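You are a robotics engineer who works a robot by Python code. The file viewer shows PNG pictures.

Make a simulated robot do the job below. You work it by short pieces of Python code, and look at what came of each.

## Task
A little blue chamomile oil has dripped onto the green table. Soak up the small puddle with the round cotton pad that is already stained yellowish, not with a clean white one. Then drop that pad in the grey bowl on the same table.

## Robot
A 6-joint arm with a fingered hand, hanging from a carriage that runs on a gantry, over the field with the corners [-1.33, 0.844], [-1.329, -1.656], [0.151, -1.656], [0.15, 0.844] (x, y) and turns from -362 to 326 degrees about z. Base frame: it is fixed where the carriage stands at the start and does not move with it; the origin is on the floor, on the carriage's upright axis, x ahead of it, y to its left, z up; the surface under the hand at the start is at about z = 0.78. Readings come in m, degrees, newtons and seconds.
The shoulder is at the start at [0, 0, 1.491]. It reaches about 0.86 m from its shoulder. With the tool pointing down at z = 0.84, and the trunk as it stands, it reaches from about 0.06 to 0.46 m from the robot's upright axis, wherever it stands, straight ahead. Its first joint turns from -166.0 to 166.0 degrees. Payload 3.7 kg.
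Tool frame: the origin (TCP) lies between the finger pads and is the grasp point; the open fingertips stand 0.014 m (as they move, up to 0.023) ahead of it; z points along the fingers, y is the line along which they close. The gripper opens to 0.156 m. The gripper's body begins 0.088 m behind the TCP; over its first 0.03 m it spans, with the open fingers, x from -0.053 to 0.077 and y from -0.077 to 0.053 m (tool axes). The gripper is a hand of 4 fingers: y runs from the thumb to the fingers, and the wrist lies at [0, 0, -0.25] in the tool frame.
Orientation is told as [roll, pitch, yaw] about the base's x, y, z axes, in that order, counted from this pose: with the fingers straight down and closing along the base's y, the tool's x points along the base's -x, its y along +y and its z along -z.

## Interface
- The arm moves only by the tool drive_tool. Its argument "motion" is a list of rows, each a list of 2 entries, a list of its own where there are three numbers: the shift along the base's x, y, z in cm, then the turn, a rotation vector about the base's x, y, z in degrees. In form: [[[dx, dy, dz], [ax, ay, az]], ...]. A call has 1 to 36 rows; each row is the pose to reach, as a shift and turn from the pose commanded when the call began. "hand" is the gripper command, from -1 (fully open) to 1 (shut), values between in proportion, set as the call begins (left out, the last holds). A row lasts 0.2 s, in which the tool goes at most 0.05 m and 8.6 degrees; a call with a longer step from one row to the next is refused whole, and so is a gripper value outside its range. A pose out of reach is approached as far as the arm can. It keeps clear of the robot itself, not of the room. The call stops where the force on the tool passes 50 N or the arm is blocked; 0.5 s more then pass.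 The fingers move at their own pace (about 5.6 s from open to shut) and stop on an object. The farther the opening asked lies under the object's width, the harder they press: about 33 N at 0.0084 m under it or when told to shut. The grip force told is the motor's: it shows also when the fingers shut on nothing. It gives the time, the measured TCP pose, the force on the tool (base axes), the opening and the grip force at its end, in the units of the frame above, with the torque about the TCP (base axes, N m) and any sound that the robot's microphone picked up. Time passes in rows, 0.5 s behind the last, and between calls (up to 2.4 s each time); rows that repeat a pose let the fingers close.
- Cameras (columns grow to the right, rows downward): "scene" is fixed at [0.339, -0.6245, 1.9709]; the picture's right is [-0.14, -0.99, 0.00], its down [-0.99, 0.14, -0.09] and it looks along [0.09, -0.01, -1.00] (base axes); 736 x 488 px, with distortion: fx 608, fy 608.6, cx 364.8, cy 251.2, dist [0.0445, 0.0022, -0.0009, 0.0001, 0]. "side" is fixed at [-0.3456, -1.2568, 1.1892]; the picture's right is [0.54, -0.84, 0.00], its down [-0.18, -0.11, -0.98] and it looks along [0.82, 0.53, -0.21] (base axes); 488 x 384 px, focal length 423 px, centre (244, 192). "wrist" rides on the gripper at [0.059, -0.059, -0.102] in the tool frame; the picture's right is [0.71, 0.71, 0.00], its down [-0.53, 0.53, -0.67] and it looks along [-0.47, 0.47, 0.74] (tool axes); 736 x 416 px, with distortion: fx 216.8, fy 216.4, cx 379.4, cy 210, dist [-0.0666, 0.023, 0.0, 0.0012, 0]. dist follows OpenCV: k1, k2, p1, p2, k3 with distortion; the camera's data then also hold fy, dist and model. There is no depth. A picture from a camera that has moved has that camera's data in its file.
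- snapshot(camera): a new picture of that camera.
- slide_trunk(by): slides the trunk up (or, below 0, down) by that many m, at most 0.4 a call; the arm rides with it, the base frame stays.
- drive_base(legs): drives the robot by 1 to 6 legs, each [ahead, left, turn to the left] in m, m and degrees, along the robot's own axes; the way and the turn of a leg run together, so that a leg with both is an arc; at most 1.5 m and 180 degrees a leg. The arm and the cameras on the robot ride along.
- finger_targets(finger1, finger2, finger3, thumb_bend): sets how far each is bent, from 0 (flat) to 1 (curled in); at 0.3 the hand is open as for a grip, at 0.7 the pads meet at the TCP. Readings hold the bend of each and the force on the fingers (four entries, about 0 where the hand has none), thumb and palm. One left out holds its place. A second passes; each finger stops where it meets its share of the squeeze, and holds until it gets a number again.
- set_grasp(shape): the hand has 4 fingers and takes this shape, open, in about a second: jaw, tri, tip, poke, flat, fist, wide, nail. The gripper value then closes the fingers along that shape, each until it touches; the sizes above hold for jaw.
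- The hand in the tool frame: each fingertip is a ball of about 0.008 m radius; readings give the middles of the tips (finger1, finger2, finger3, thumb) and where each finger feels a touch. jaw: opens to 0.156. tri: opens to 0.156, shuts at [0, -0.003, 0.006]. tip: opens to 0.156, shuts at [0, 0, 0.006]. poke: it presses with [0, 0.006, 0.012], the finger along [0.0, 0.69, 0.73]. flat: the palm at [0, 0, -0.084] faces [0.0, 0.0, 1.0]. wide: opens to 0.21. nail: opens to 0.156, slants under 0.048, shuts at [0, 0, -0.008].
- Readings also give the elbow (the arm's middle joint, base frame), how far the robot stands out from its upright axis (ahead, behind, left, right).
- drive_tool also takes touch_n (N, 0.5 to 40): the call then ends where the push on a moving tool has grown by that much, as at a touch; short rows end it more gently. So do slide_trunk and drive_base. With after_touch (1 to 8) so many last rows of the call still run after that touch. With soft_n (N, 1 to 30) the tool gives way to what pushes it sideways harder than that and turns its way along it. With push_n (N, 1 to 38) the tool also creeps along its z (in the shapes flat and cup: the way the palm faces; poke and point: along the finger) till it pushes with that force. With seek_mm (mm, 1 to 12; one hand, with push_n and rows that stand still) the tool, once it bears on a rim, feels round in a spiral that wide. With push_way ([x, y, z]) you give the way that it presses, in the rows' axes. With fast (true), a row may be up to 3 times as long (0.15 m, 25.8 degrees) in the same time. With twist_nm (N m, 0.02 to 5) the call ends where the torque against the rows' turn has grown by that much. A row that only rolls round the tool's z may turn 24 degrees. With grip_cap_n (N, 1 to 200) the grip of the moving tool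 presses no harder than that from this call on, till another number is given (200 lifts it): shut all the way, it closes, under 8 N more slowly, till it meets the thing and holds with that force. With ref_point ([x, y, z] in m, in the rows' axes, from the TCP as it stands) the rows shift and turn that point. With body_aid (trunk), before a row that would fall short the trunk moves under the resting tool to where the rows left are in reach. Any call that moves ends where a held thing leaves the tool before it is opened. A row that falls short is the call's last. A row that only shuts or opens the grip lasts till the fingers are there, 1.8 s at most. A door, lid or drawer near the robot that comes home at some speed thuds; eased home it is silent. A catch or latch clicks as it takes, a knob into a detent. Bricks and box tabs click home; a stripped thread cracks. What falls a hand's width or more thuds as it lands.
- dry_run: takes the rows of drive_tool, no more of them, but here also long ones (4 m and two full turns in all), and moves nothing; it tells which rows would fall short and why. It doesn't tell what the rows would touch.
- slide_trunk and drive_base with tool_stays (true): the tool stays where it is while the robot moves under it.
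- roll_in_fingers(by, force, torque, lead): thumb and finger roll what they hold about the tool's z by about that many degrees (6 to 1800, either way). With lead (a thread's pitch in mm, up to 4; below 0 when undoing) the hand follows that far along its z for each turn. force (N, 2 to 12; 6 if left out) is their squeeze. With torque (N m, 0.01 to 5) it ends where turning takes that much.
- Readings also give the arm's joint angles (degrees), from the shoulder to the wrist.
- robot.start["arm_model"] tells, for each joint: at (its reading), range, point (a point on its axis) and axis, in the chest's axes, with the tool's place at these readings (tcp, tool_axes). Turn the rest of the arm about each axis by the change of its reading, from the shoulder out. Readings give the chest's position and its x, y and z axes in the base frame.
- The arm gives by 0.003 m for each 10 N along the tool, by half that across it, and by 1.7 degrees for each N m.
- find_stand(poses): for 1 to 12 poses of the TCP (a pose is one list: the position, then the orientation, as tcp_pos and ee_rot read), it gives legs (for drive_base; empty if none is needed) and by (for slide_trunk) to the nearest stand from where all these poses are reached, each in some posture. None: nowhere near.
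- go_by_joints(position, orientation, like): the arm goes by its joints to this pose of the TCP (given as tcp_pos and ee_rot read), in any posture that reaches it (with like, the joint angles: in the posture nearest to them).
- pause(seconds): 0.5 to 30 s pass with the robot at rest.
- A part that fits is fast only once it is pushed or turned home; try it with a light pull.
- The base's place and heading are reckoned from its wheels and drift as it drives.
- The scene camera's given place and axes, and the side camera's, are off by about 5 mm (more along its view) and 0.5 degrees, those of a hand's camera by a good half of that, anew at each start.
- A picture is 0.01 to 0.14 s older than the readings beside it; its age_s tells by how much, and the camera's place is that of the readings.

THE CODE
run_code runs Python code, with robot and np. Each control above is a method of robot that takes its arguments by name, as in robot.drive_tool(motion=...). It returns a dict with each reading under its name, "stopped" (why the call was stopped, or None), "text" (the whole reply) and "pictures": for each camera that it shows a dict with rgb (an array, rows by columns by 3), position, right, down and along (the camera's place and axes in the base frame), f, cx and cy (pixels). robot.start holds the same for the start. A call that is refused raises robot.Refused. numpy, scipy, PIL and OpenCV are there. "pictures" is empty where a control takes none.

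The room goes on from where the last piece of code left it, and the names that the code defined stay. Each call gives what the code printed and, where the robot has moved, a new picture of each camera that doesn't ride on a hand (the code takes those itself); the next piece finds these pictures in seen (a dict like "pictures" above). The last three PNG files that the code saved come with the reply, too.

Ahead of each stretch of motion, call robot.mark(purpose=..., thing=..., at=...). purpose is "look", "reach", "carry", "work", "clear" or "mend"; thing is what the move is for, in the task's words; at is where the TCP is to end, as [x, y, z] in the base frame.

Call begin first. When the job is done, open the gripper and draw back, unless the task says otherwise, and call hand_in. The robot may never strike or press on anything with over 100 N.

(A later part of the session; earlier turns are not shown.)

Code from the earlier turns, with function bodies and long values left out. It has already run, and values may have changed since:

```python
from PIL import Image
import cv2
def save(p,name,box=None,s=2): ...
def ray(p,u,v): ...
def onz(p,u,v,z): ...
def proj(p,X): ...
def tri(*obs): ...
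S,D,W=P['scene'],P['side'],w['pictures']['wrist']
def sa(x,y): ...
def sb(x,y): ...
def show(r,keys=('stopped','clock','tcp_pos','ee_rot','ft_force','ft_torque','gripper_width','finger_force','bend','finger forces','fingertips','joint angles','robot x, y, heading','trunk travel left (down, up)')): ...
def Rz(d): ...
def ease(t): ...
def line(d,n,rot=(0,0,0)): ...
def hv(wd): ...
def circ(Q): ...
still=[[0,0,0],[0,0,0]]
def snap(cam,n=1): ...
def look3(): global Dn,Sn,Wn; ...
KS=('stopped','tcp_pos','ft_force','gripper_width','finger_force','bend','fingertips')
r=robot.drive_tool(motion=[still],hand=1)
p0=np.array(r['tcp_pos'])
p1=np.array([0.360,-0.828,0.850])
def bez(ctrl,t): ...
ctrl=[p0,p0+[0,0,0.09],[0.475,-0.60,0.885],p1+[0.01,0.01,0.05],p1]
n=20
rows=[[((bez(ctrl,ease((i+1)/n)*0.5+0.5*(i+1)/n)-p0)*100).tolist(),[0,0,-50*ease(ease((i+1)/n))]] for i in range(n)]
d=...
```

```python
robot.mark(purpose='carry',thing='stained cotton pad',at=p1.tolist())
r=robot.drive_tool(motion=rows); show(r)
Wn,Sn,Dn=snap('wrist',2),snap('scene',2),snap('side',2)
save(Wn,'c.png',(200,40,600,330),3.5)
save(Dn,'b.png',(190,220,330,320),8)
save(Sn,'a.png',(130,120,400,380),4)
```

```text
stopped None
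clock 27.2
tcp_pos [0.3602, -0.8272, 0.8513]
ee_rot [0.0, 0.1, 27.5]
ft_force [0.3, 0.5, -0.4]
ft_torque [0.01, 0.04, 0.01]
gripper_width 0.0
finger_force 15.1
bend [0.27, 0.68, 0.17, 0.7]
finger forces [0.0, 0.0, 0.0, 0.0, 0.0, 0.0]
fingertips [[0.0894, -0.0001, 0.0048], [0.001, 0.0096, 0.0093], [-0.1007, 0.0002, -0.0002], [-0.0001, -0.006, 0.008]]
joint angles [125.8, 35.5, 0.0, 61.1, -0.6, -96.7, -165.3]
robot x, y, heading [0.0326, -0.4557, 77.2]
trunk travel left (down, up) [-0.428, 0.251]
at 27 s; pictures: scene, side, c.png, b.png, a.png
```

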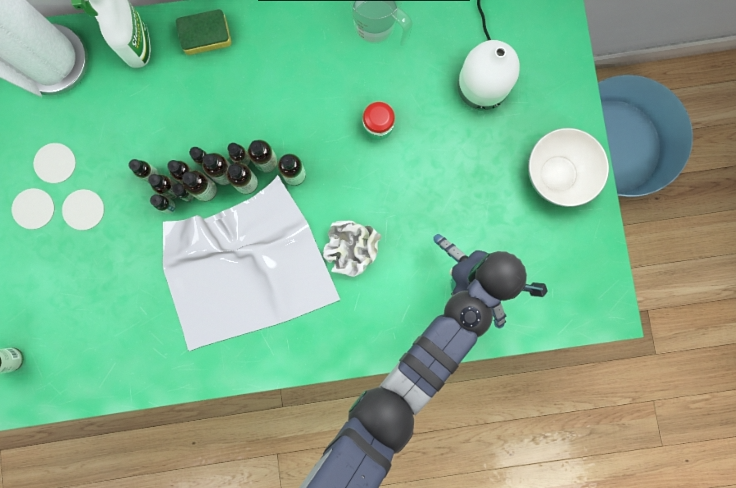

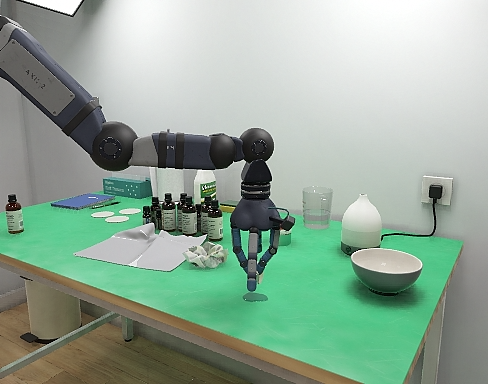

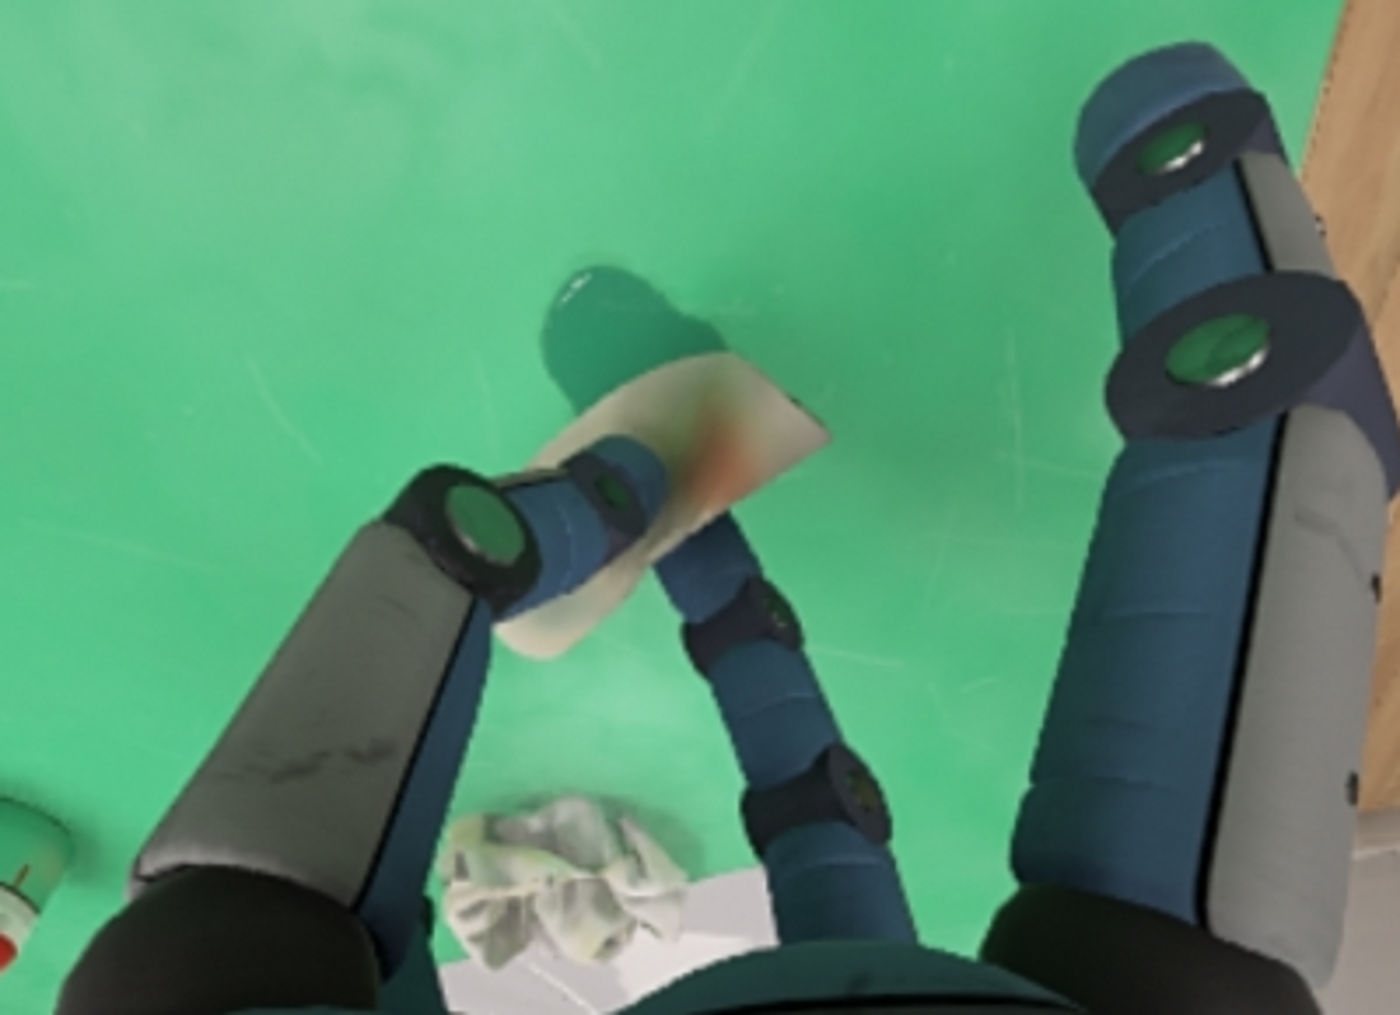

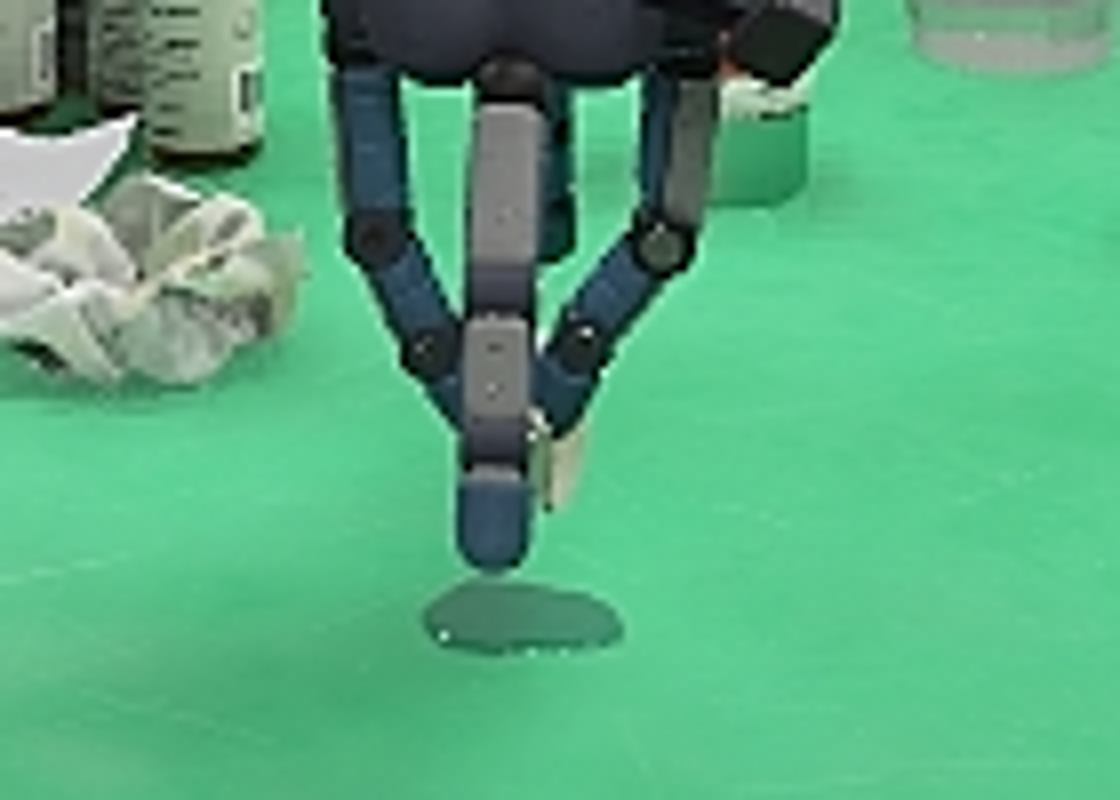

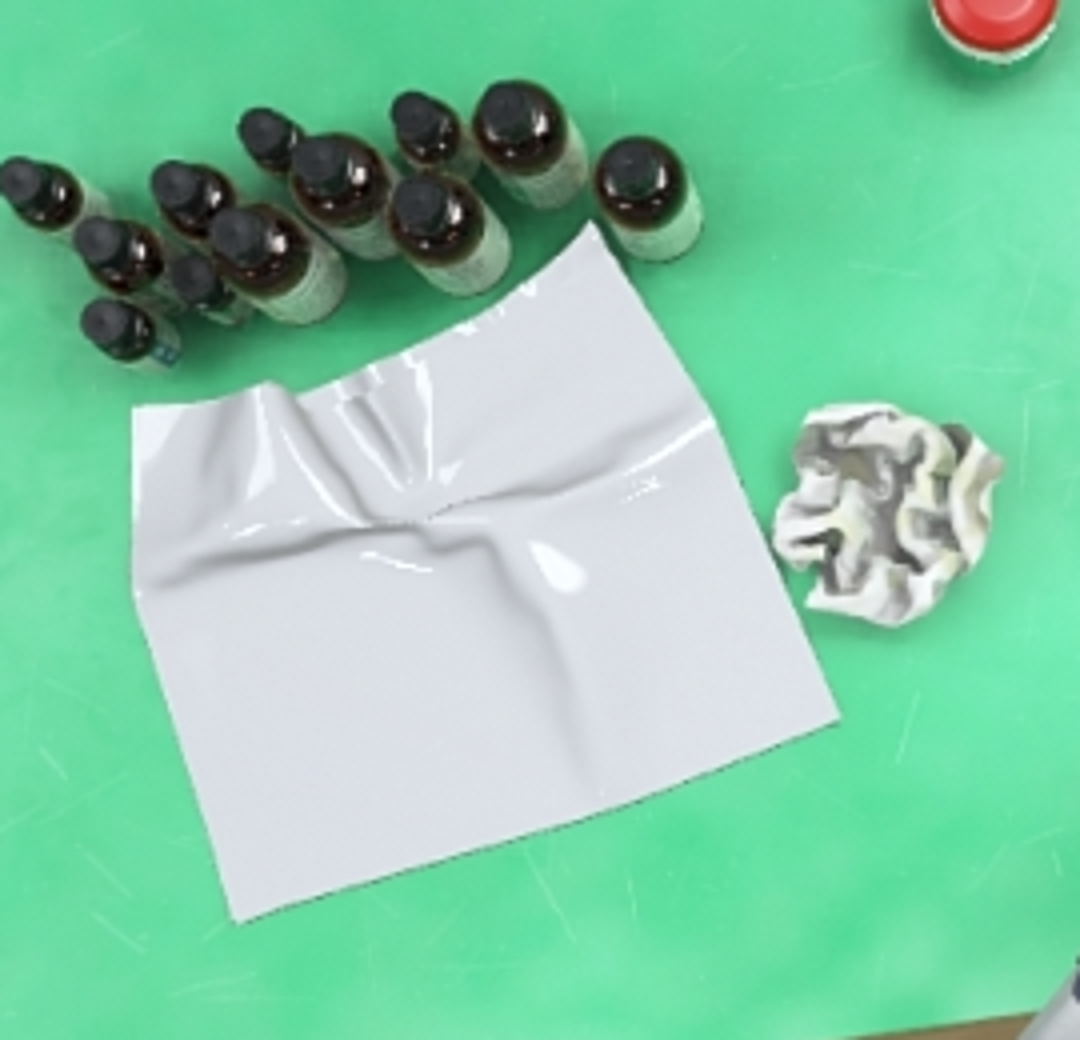

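```python
def wc(x,y): return (Wn,200+x/3.5-.5,40+y/3.5-.5)
print('wrist outline');
wo=np.array([onz(*wc(x,y),0.78) for x,y in [(578,412),(548,370),(541,330),(560,285),(600,264),(645,280),(680,312),(715,328),(727,350)]]);print(wo.round(4))
so=np.array([onz(S,420+x/5-.5,110+y/5-.5,0.78) for x,y in [(153,865),(163,835),(200,820),(238,811),(270,825),(287,855),(275,885),(255,903),(240,923),(205,935),(175,920),(157,895)]]);print(so.round(4),so.mean(0))
im=cv2.cvtColor(np.array(Image.open('c.png')),cv2.COLOR_RGB2BGR)
q=(proj(Wn,so)+.5-[200,40])*3.5
cv2.polylines(im,[q.astype(np.int32)],True,(0,0,255),1);cv2.imwrite('c.png',im)
save(Dn,'b.png',(60,200,240,290),7)
```

```text
wrist outline
[[ 0.3749 -0.8224  0.78  ]
 [ 0.3779 -0.8352  0.78  ]
 [ 0.3758 -0.8451  0.78  ]
 [ 0.3678 -0.8535  0.78  ]
 [ 0.3578 -0.8551  0.78  ]
 [ 0.3494 -0.8487  0.78  ]
 [ 0.3438 -0.8393  0.78  ]
 [ 0.337  -0.8331  0.78  ]
 [ 0.3356 -0.827   0.78  ]]
[[ 0.3641 -0.7968  0.78  ]
 [ 0.3751 -0.8026  0.78  ]
 [ 0.3788 -0.8178  0.78  ]
 [ 0.3802 -0.8331  0.78  ]
 [ 0.3729 -0.8445  0.78  ]
 [ 0.3604 -0.8492  0.78  ]
 [ 0.3495 -0.8427  0.78  ]
 [ 0.3437 -0.8338  0.78  ]
 [ 0.3369 -0.8268  0.78  ]
 [ 0.3342 -0.8126  0.78  ]
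 [ 0.3417 -0.8019  0.78  ]
 [ 0.3523 -0.7965  0.78  ]] [ 0.35748625 -0.8215316   0.78      ]
at 27 s; pictures: c.png, b.png
```

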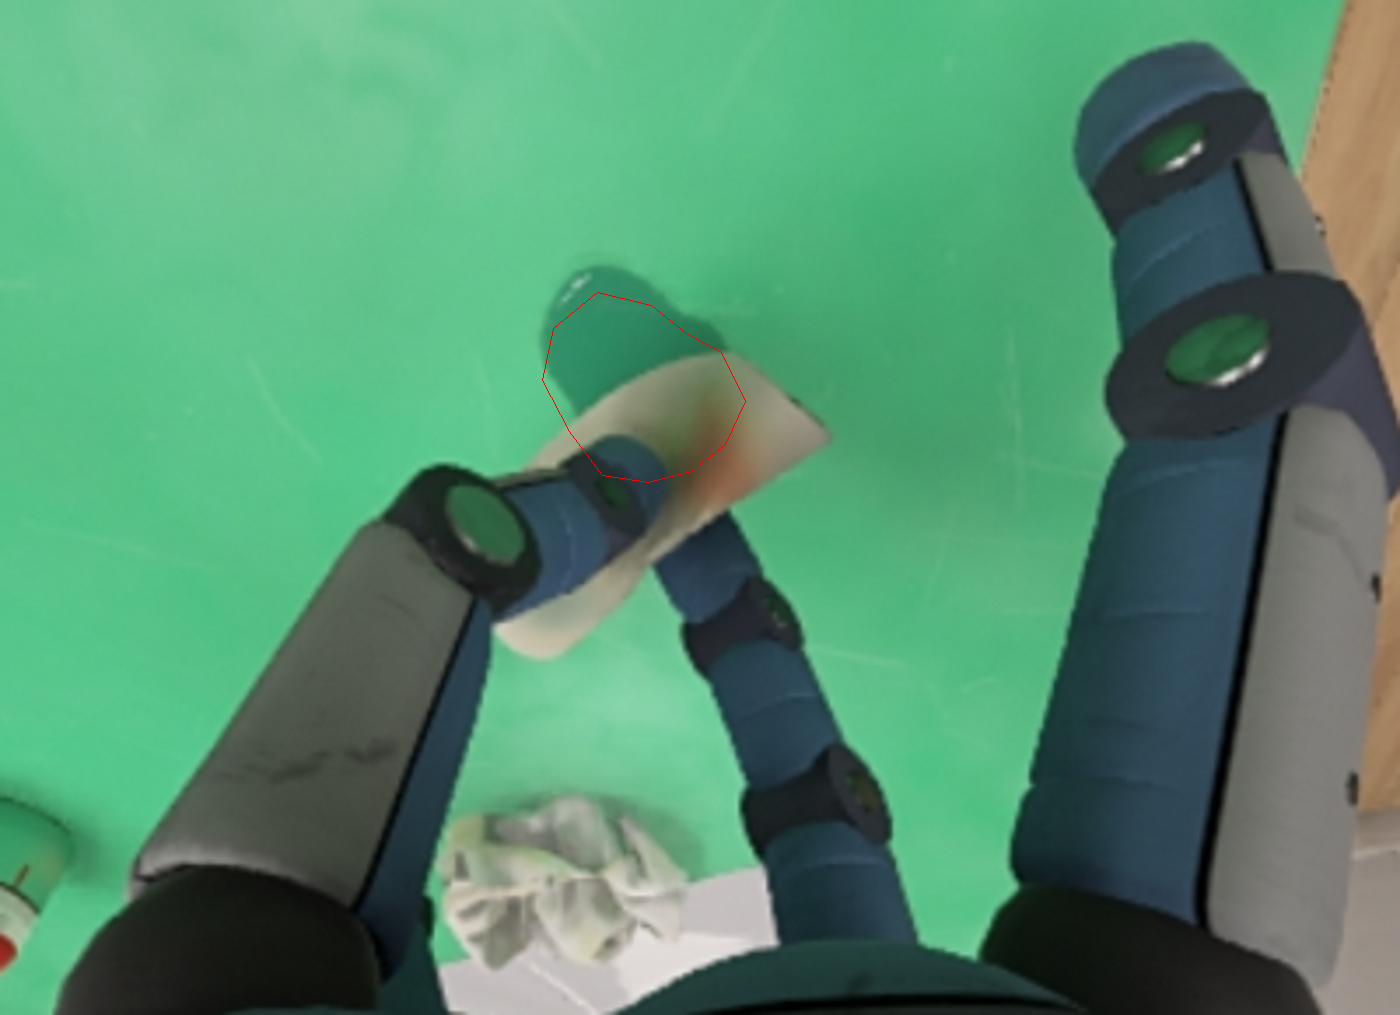

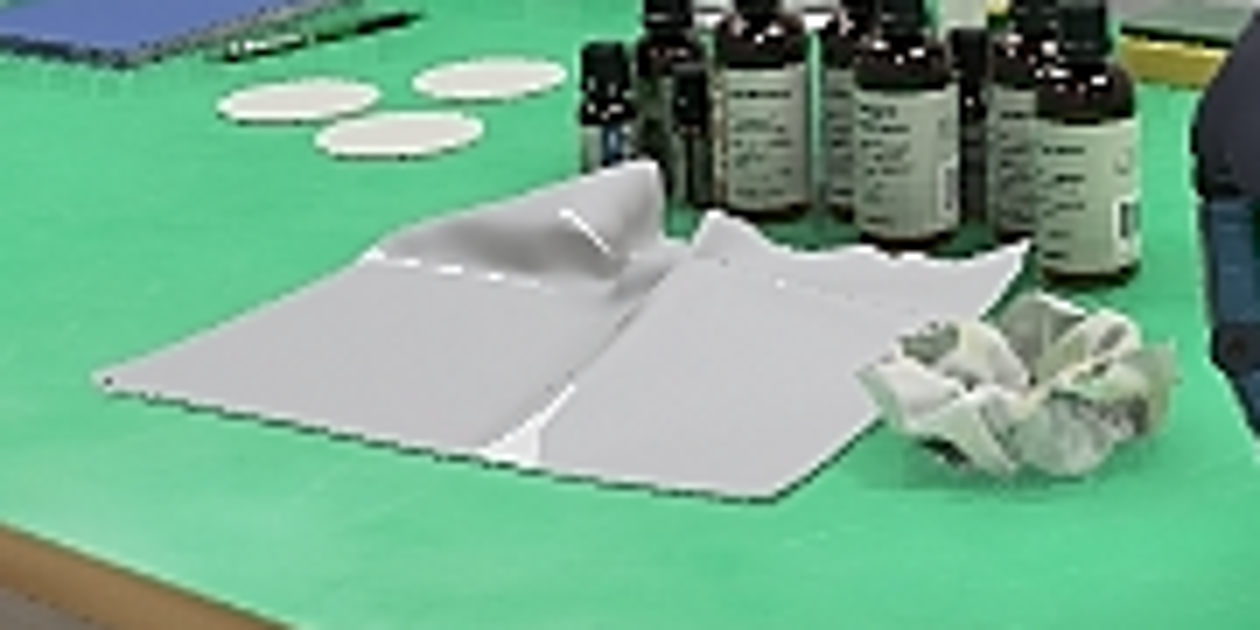

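```python
PC=np.array([0.356,-0.828])
robot.mark(purpose='work',thing='puddle of chamomile oil',at=[0.356,-0.828,0.801])
p0=np.array(r['tcp_pos'])
zs=[0.846,0.841,0.836,0.831,0.826,0.821,0.816,0.812,0.808,0.805,0.803,0.801]
rows=[[[*((PC-p0[:2])*100*min(1,(i+1)/4)).tolist(),(z-p0[2])*100],[0,0,0]] for i,z in enumerate(zs)]
r=robot.drive_tool(motion=rows,touch_n=3); show(r,KS+('ft_torque',))
def look4():
    global Wn,Sn,Dn
    Wn,Sn,Dn=snap('wrist',2),snap('scene',2),snap('side',2)
    save(Wn,'c.png',(260,80,500,280),5)
    save(Dn,'b.png',(210,250,310,330),10)
look4()
```

```text
stopped None
tcp_pos [0.3547, -0.8281, 0.7999]
ft_force [-0.9, -0.2, 0.1]
gripper_width 0.0
finger_force 15.2
bend [0.27, 0.68, 0.17, 0.7]
fingertips [[0.0894, -0.0001, 0.0048], [0.001, 0.0096, 0.0093], [-0.1007, 0.0002, -0.0002], [-0.0001, -0.006, 0.008]]
ft_torque [0.0, 0.01, 0.02]
at 30 s; pictures: scene, side, c.png, b.png
```

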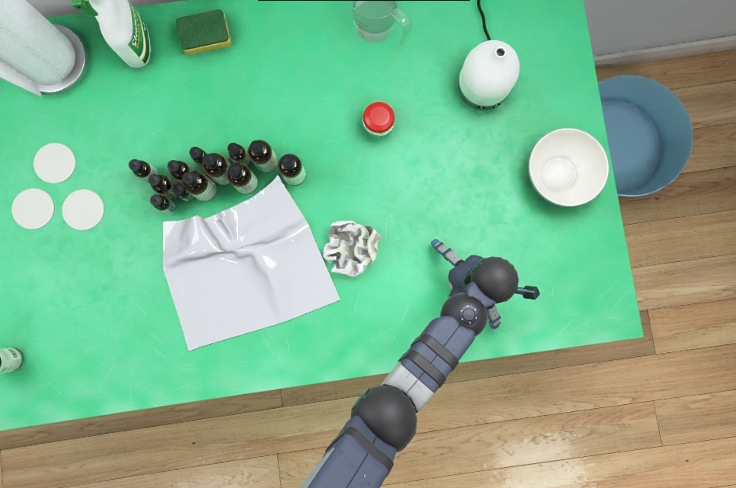

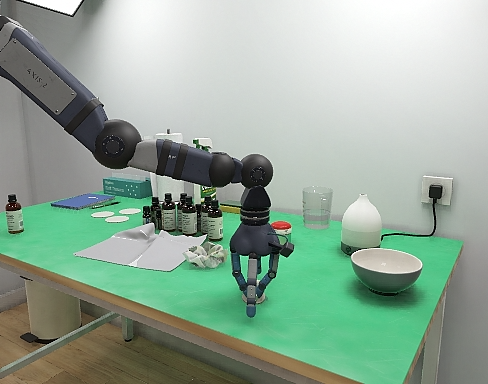

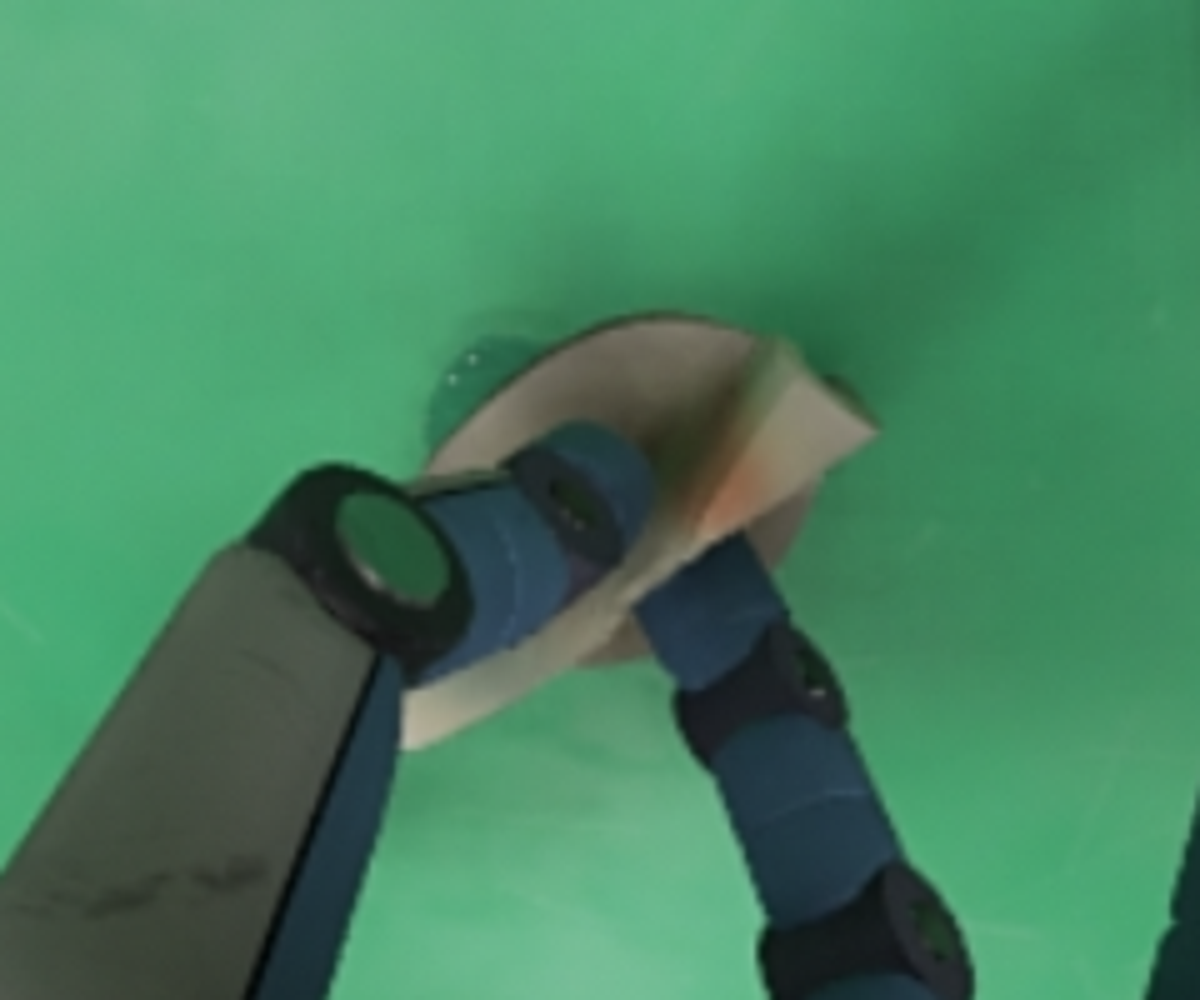

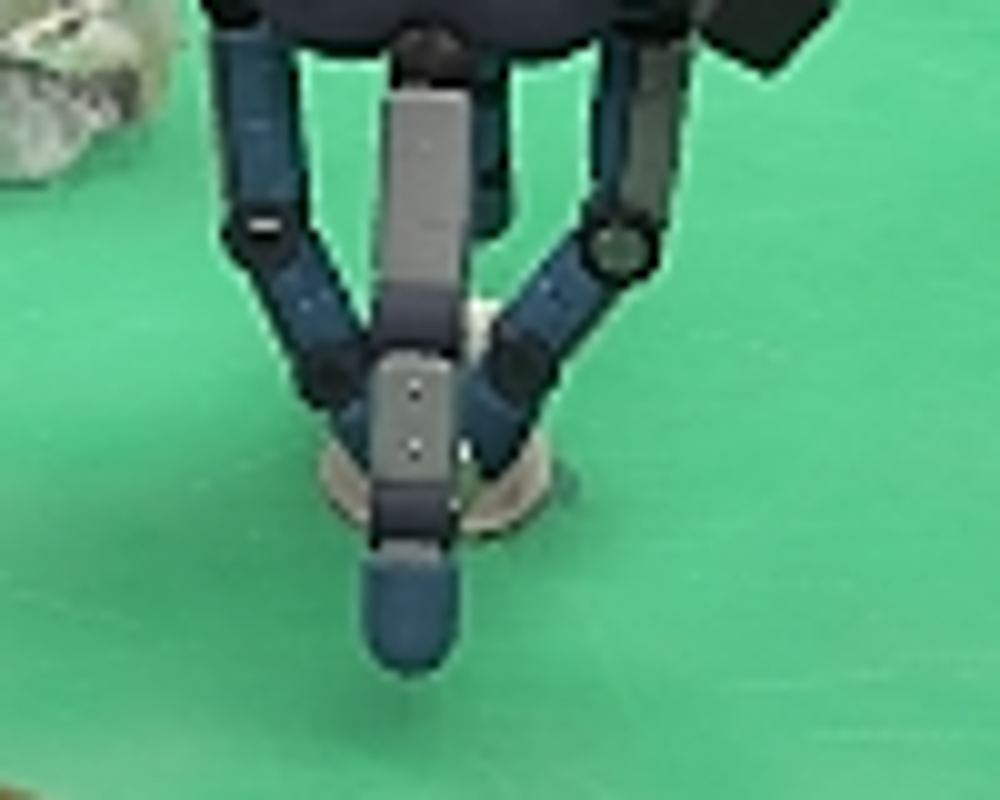

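```python
p0=np.array(r['tcp_pos']); c=PC-p0[:2]
rows=[]
for i in range(36):
    k=min(1,(i+1)/6); a=np.radians(-100+ (i+1)*400/36)
    d=k*(c+0.013*np.array([np.cos(a),np.sin(a)]))
    rows.append([[d[0]*100,d[1]*100,0],[0,0,0]])
print(robot.dry_run(motion=rows)['text'])
robot.mark(purpose='work',thing='puddle of chamomile oil',at=[float(p0[0]+d[0]),float(p0[1]+d[1]),0.799])
r=robot.drive_tool(motion=rows,push_n=2.5); show(r,KS+('ft_torque',))
look4()
```

```text
every row is in reach
fingertips at the last pose, as now bent (base frame): [[0.284, -0.88, 0.795], [0.358, -0.832, 0.791], [0.453, -0.793, 0.8], [0.366, -0.845, 0.792]]
stopped None
tcp_pos [0.3647, -0.8402, 0.7993]
ft_force [-1.1, 0.1, 1.2]
gripper_width 0.0
finger_force 15.4
bend [0.27, 0.68, 0.17, 0.7]
fingertips [[0.0894, -0.0001, 0.0048], [0.001, 0.0096, 0.0093], [-0.1007, 0.0002, -0.0002], [-0.0001, -0.006, 0.008]]
ft_torque [0.0, 0.03, 0.02]
at 38 s; pictures: scene, side, c.png, b.png
```

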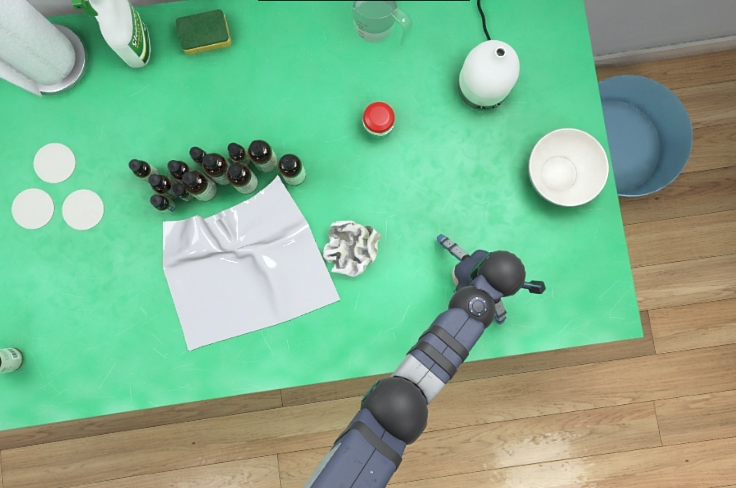

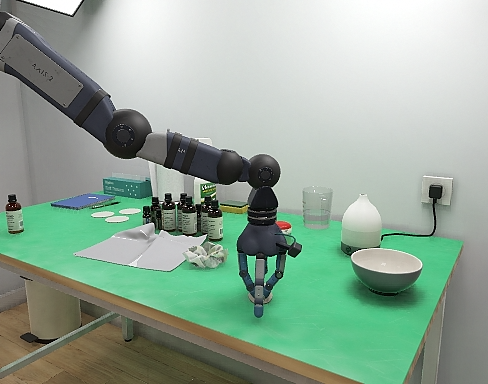

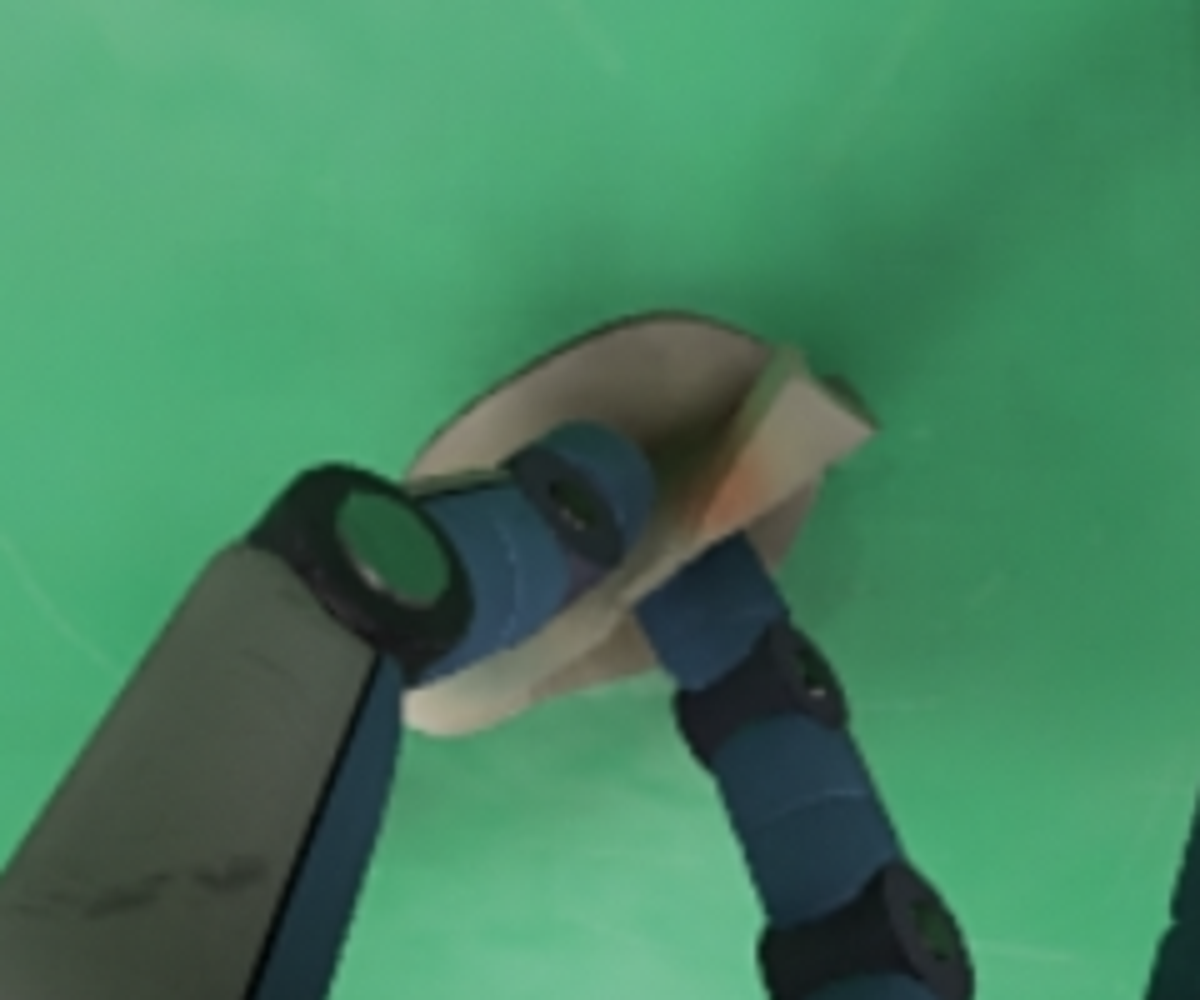

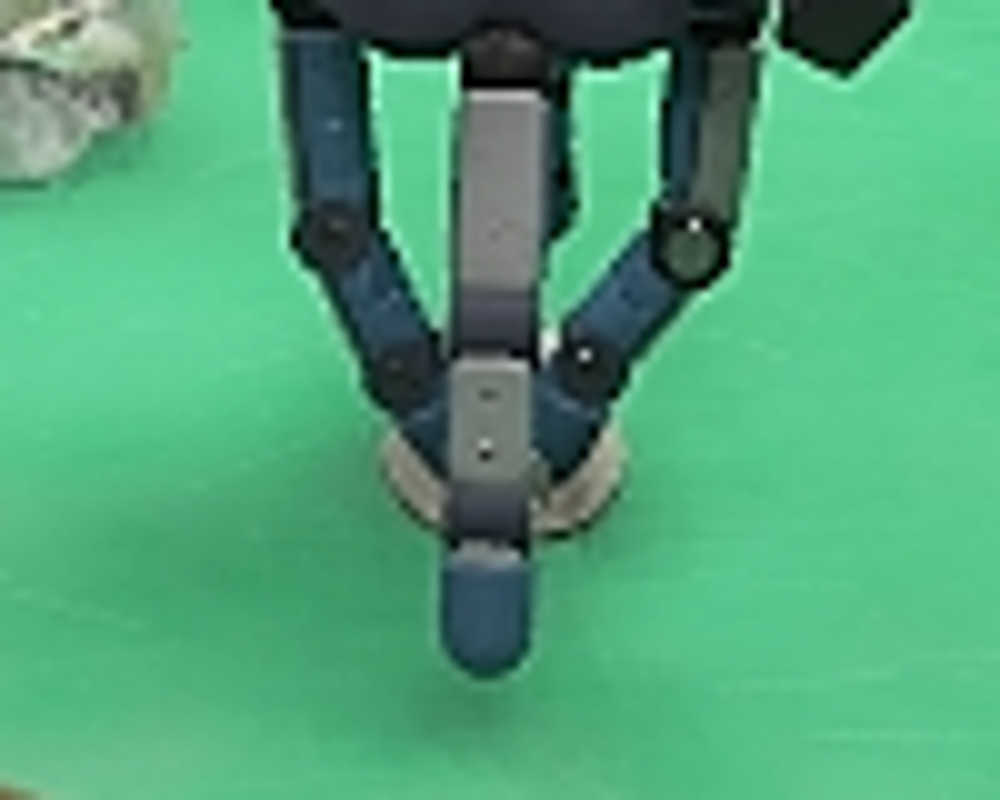

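```python
p0=np.array(r['tcp_pos']); p1=np.array([0.378,-0.855,0.91])
robot.mark(purpose='carry',thing='stained cotton pad',at=p1.tolist())
n=8
rows=[[((bez([p0,p0+[0,0,0.06],p1],ease((i+1)/n))-p0)*100).tolist(),[0,0,0]] for i in range(n)]
r=robot.drive_tool(motion=rows); show(r)
Wn,Sn,Dn=snap('wrist',4),snap('scene',2),snap('side',4)
save(Wn,'c.png',(260,40,500,260),5)
save(Dn,'b.png',(210,230,310,330),10)
q=(proj(Wn,so+[-0.0015,-0.0065,0])+.5-[260,40])*5
im=cv2.imread('c.png');cv2.polylines(im,[q.astype(np.int32)],True,(0,0,255),1);cv2.imwrite('a.png',im)
```

```text
stopped None
clock 39.6
tcp_pos [0.3762, -0.853, 0.91]
ee_rot [0.0, 0.1, 27.5]
ft_force [-0.5, 1.0, -0.1]
ft_torque [-0.01, 0.04, 0.04]
gripper_width 0.0
finger_force 15.2
bend [0.27, 0.68, 0.17, 0.7]
finger forces [0.0, 0.1, 0.1, 0.0, 0.0, 0.0]
fingertips [[0.0894, -0.0001, 0.0048], [0.001, 0.0096, 0.0093], [-0.1007, 0.0002, -0.0002], [-0.0001, -0.006, 0.008]]
joint angles [126.2, 43.1, 0.0, 59.3, -0.4, -102.5, -166.0]
robot x, y, heading [0.0326, -0.4556, 77.2]
trunk travel left (down, up) [-0.428, 0.251]
at 40 s; pictures: scene, side, c.png, b.png, a.png
```

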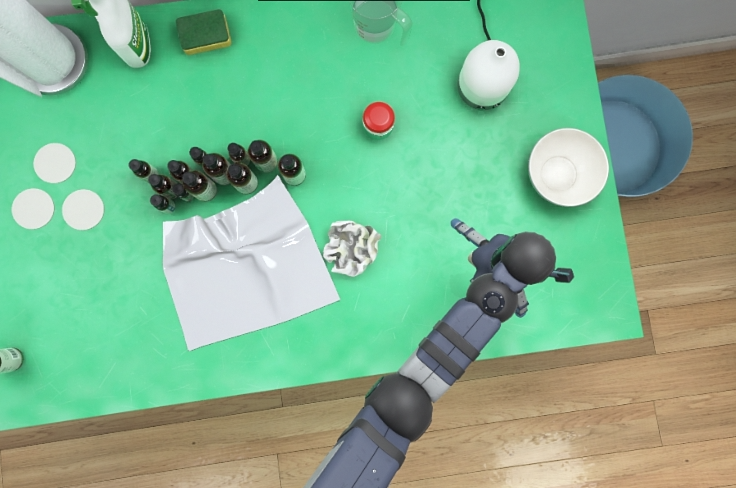

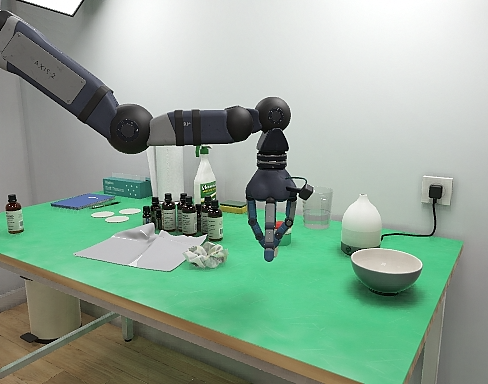

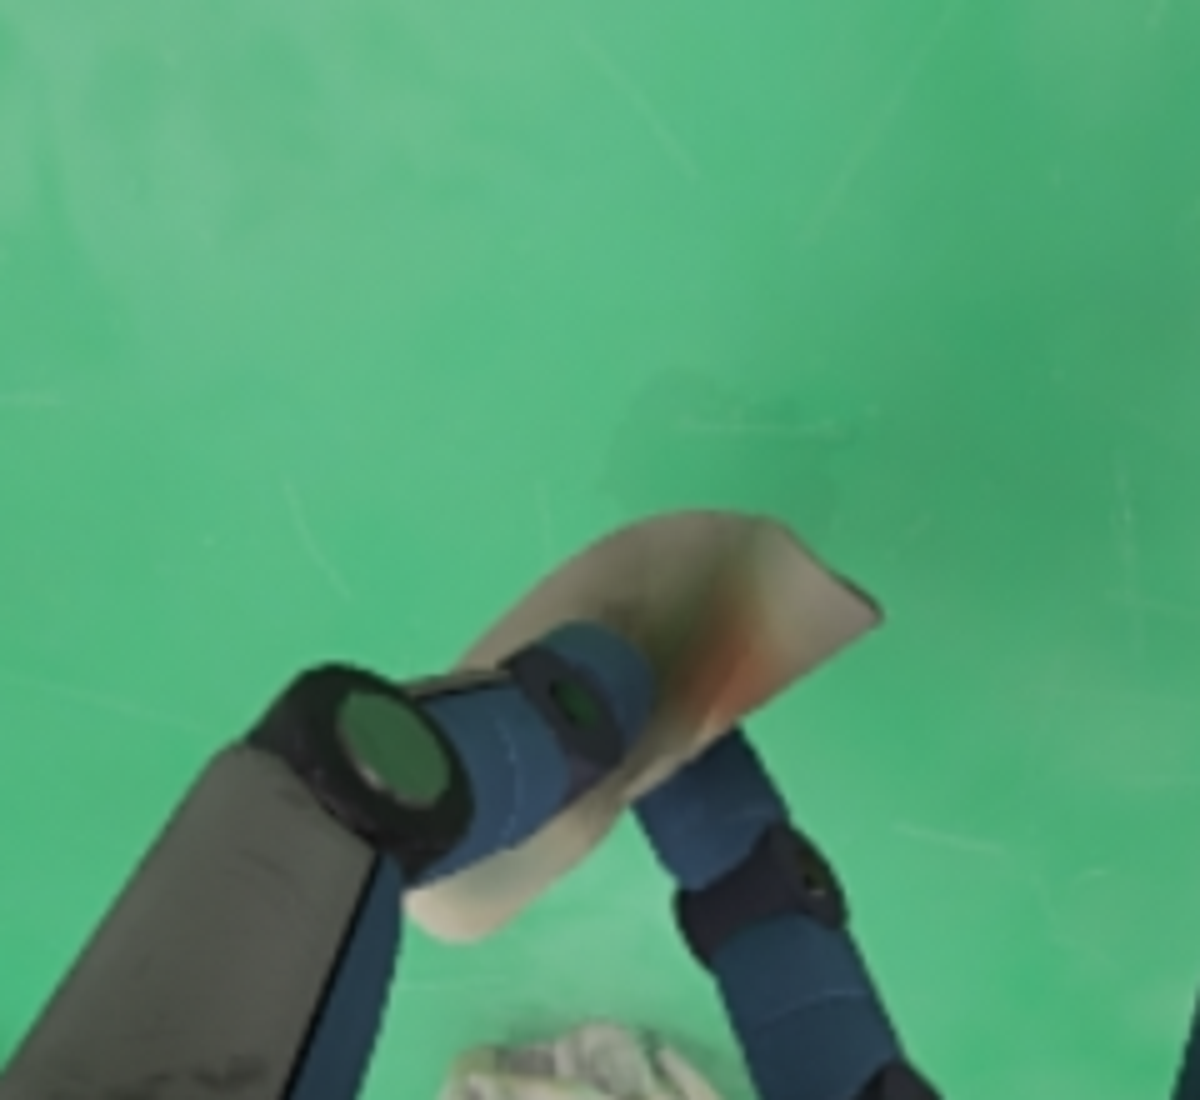

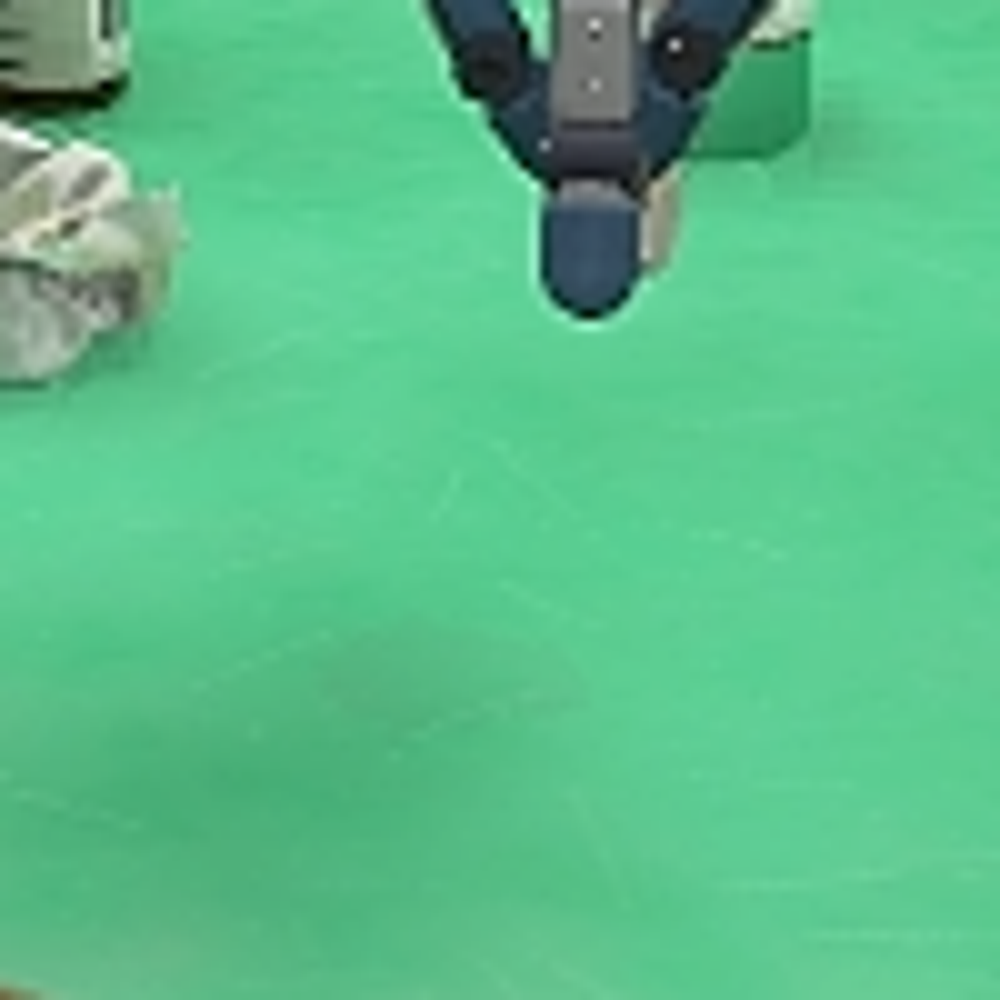

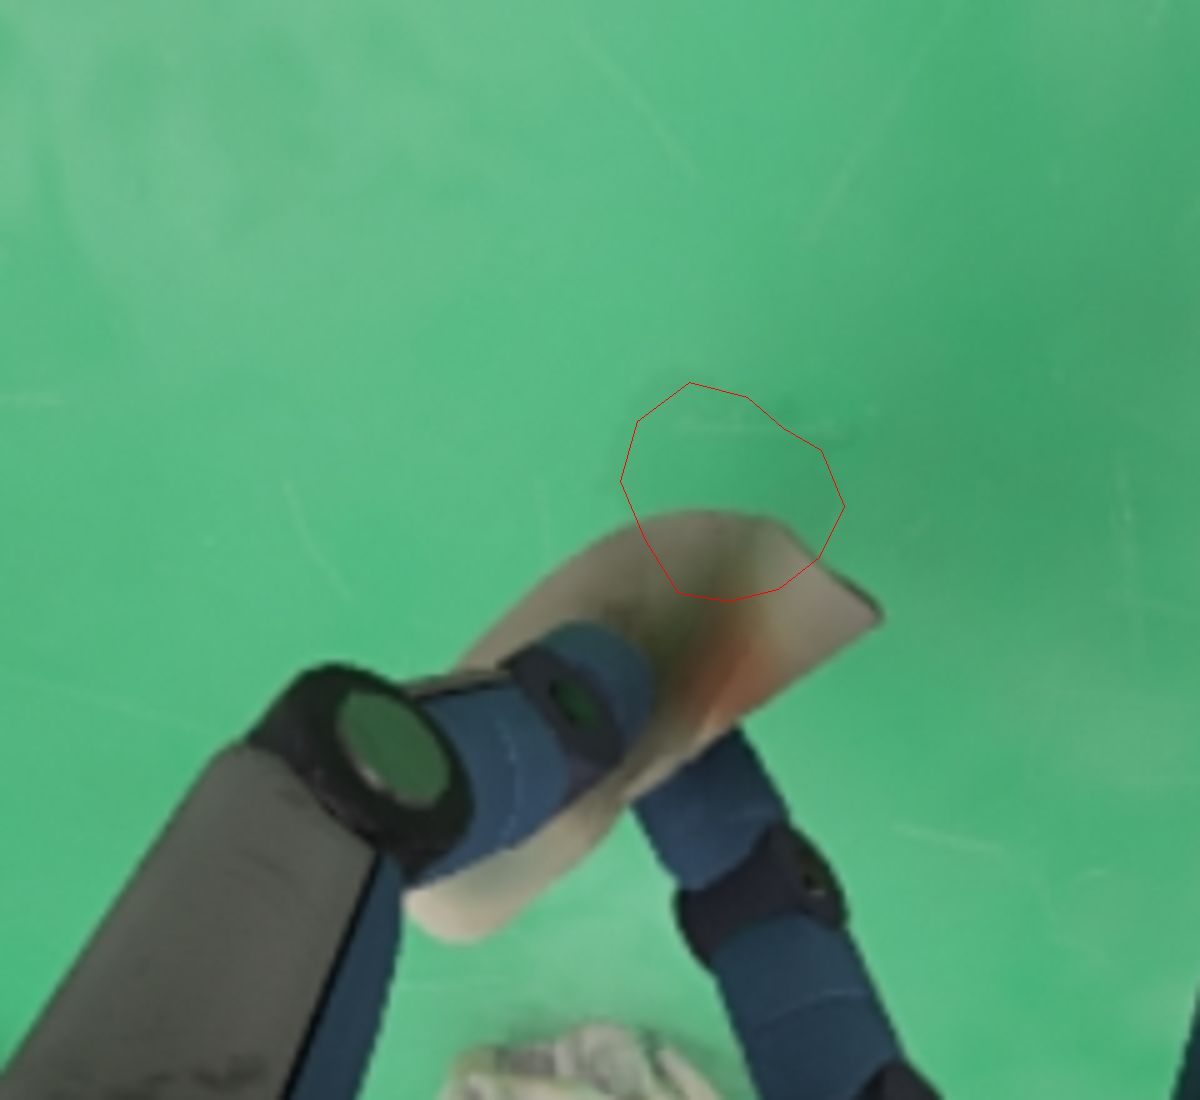

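```python
Wn,Dn=snap('wrist',12),snap('side',12)
a=np.asarray(Dn['rgb'],float); b=np.asarray(D['rgb'],float)
print('start puddle',b[295:299,250:260].mean((0,1)),'start around',b[286:290,250:260].mean((0,1)),b[305:309,250:260].mean((0,1)))
print('now spot',a[295:299,250:260].mean((0,1)),'around',a[286:290,250:260].mean((0,1)),a[305:309,250:260].mean((0,1)))
def enh(p,box,s,name,sig=12,g=8):
    x=np.asarray(p['rgb'],np.float32); m=((x[...,1]>x[...,0]*1.5)&(x[...,1]>120)).astype(np.float32)[...,None]
    bg=cv2.GaussianBlur(x*m,(0,0),sig)/(cv2.GaussianBlur(m,(0,0),sig)[...,None]+1e-6)
    save({'rgb':np.clip(128+g*(x-bg)*m,0,255)},name,box,s)
enh(Wn,(340,80,470,190),8,'c.png',20,10)
enh(Dn,(210,270,310,330),10,'b.png',10,10)
x=np.asarray(Wn['rgb']);print(x[130,372:400:2].round(0)); print(x[106:134:2,396].round(0))
```

```text
start puddle [ 73.325 151.45  117.175] start around [ 91.825 211.475 150.775] [ 91.95 207.65 148.15]
now spot [ 85.58125 187.3375  132.35625] around [ 86.2625     201.09583333 141.2125    ] [ 79.99166667 184.30416667 128.22916667]
[[ 85. 180. 127.]
 [ 85. 181. 128.]
 [ 85. 180. 128.]
 [ 85. 180. 128.]
 [ 84. 179. 126.]
 [ 81. 174. 122.]
 [ 80. 174. 121.]
 [ 79. 173. 120.]
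 [ 77. 172. 119.]
 [ 74. 171. 118.]
 [ 73. 171. 117.]
 [ 72. 170. 116.]
 [ 72. 170. 116.]
 [ 72. 169. 116.]]
[[ 85. 179. 128.]
 [ 86. 179. 128.]
 [ 86. 178. 127.]
 [ 87. 179. 126.]
 [ 82. 173. 121.]
 [ 80. 171. 120.]
 [ 79. 171. 120.]
 [ 79. 171. 121.]
 [ 82. 171. 121.]
 [ 85. 173. 123.]
 [ 79. 172. 120.]
 [ 74. 170. 117.]
 [ 72. 170. 116.]
 [ 70. 169. 116.]]
at 40 s; pictures: c.png, b.png
```

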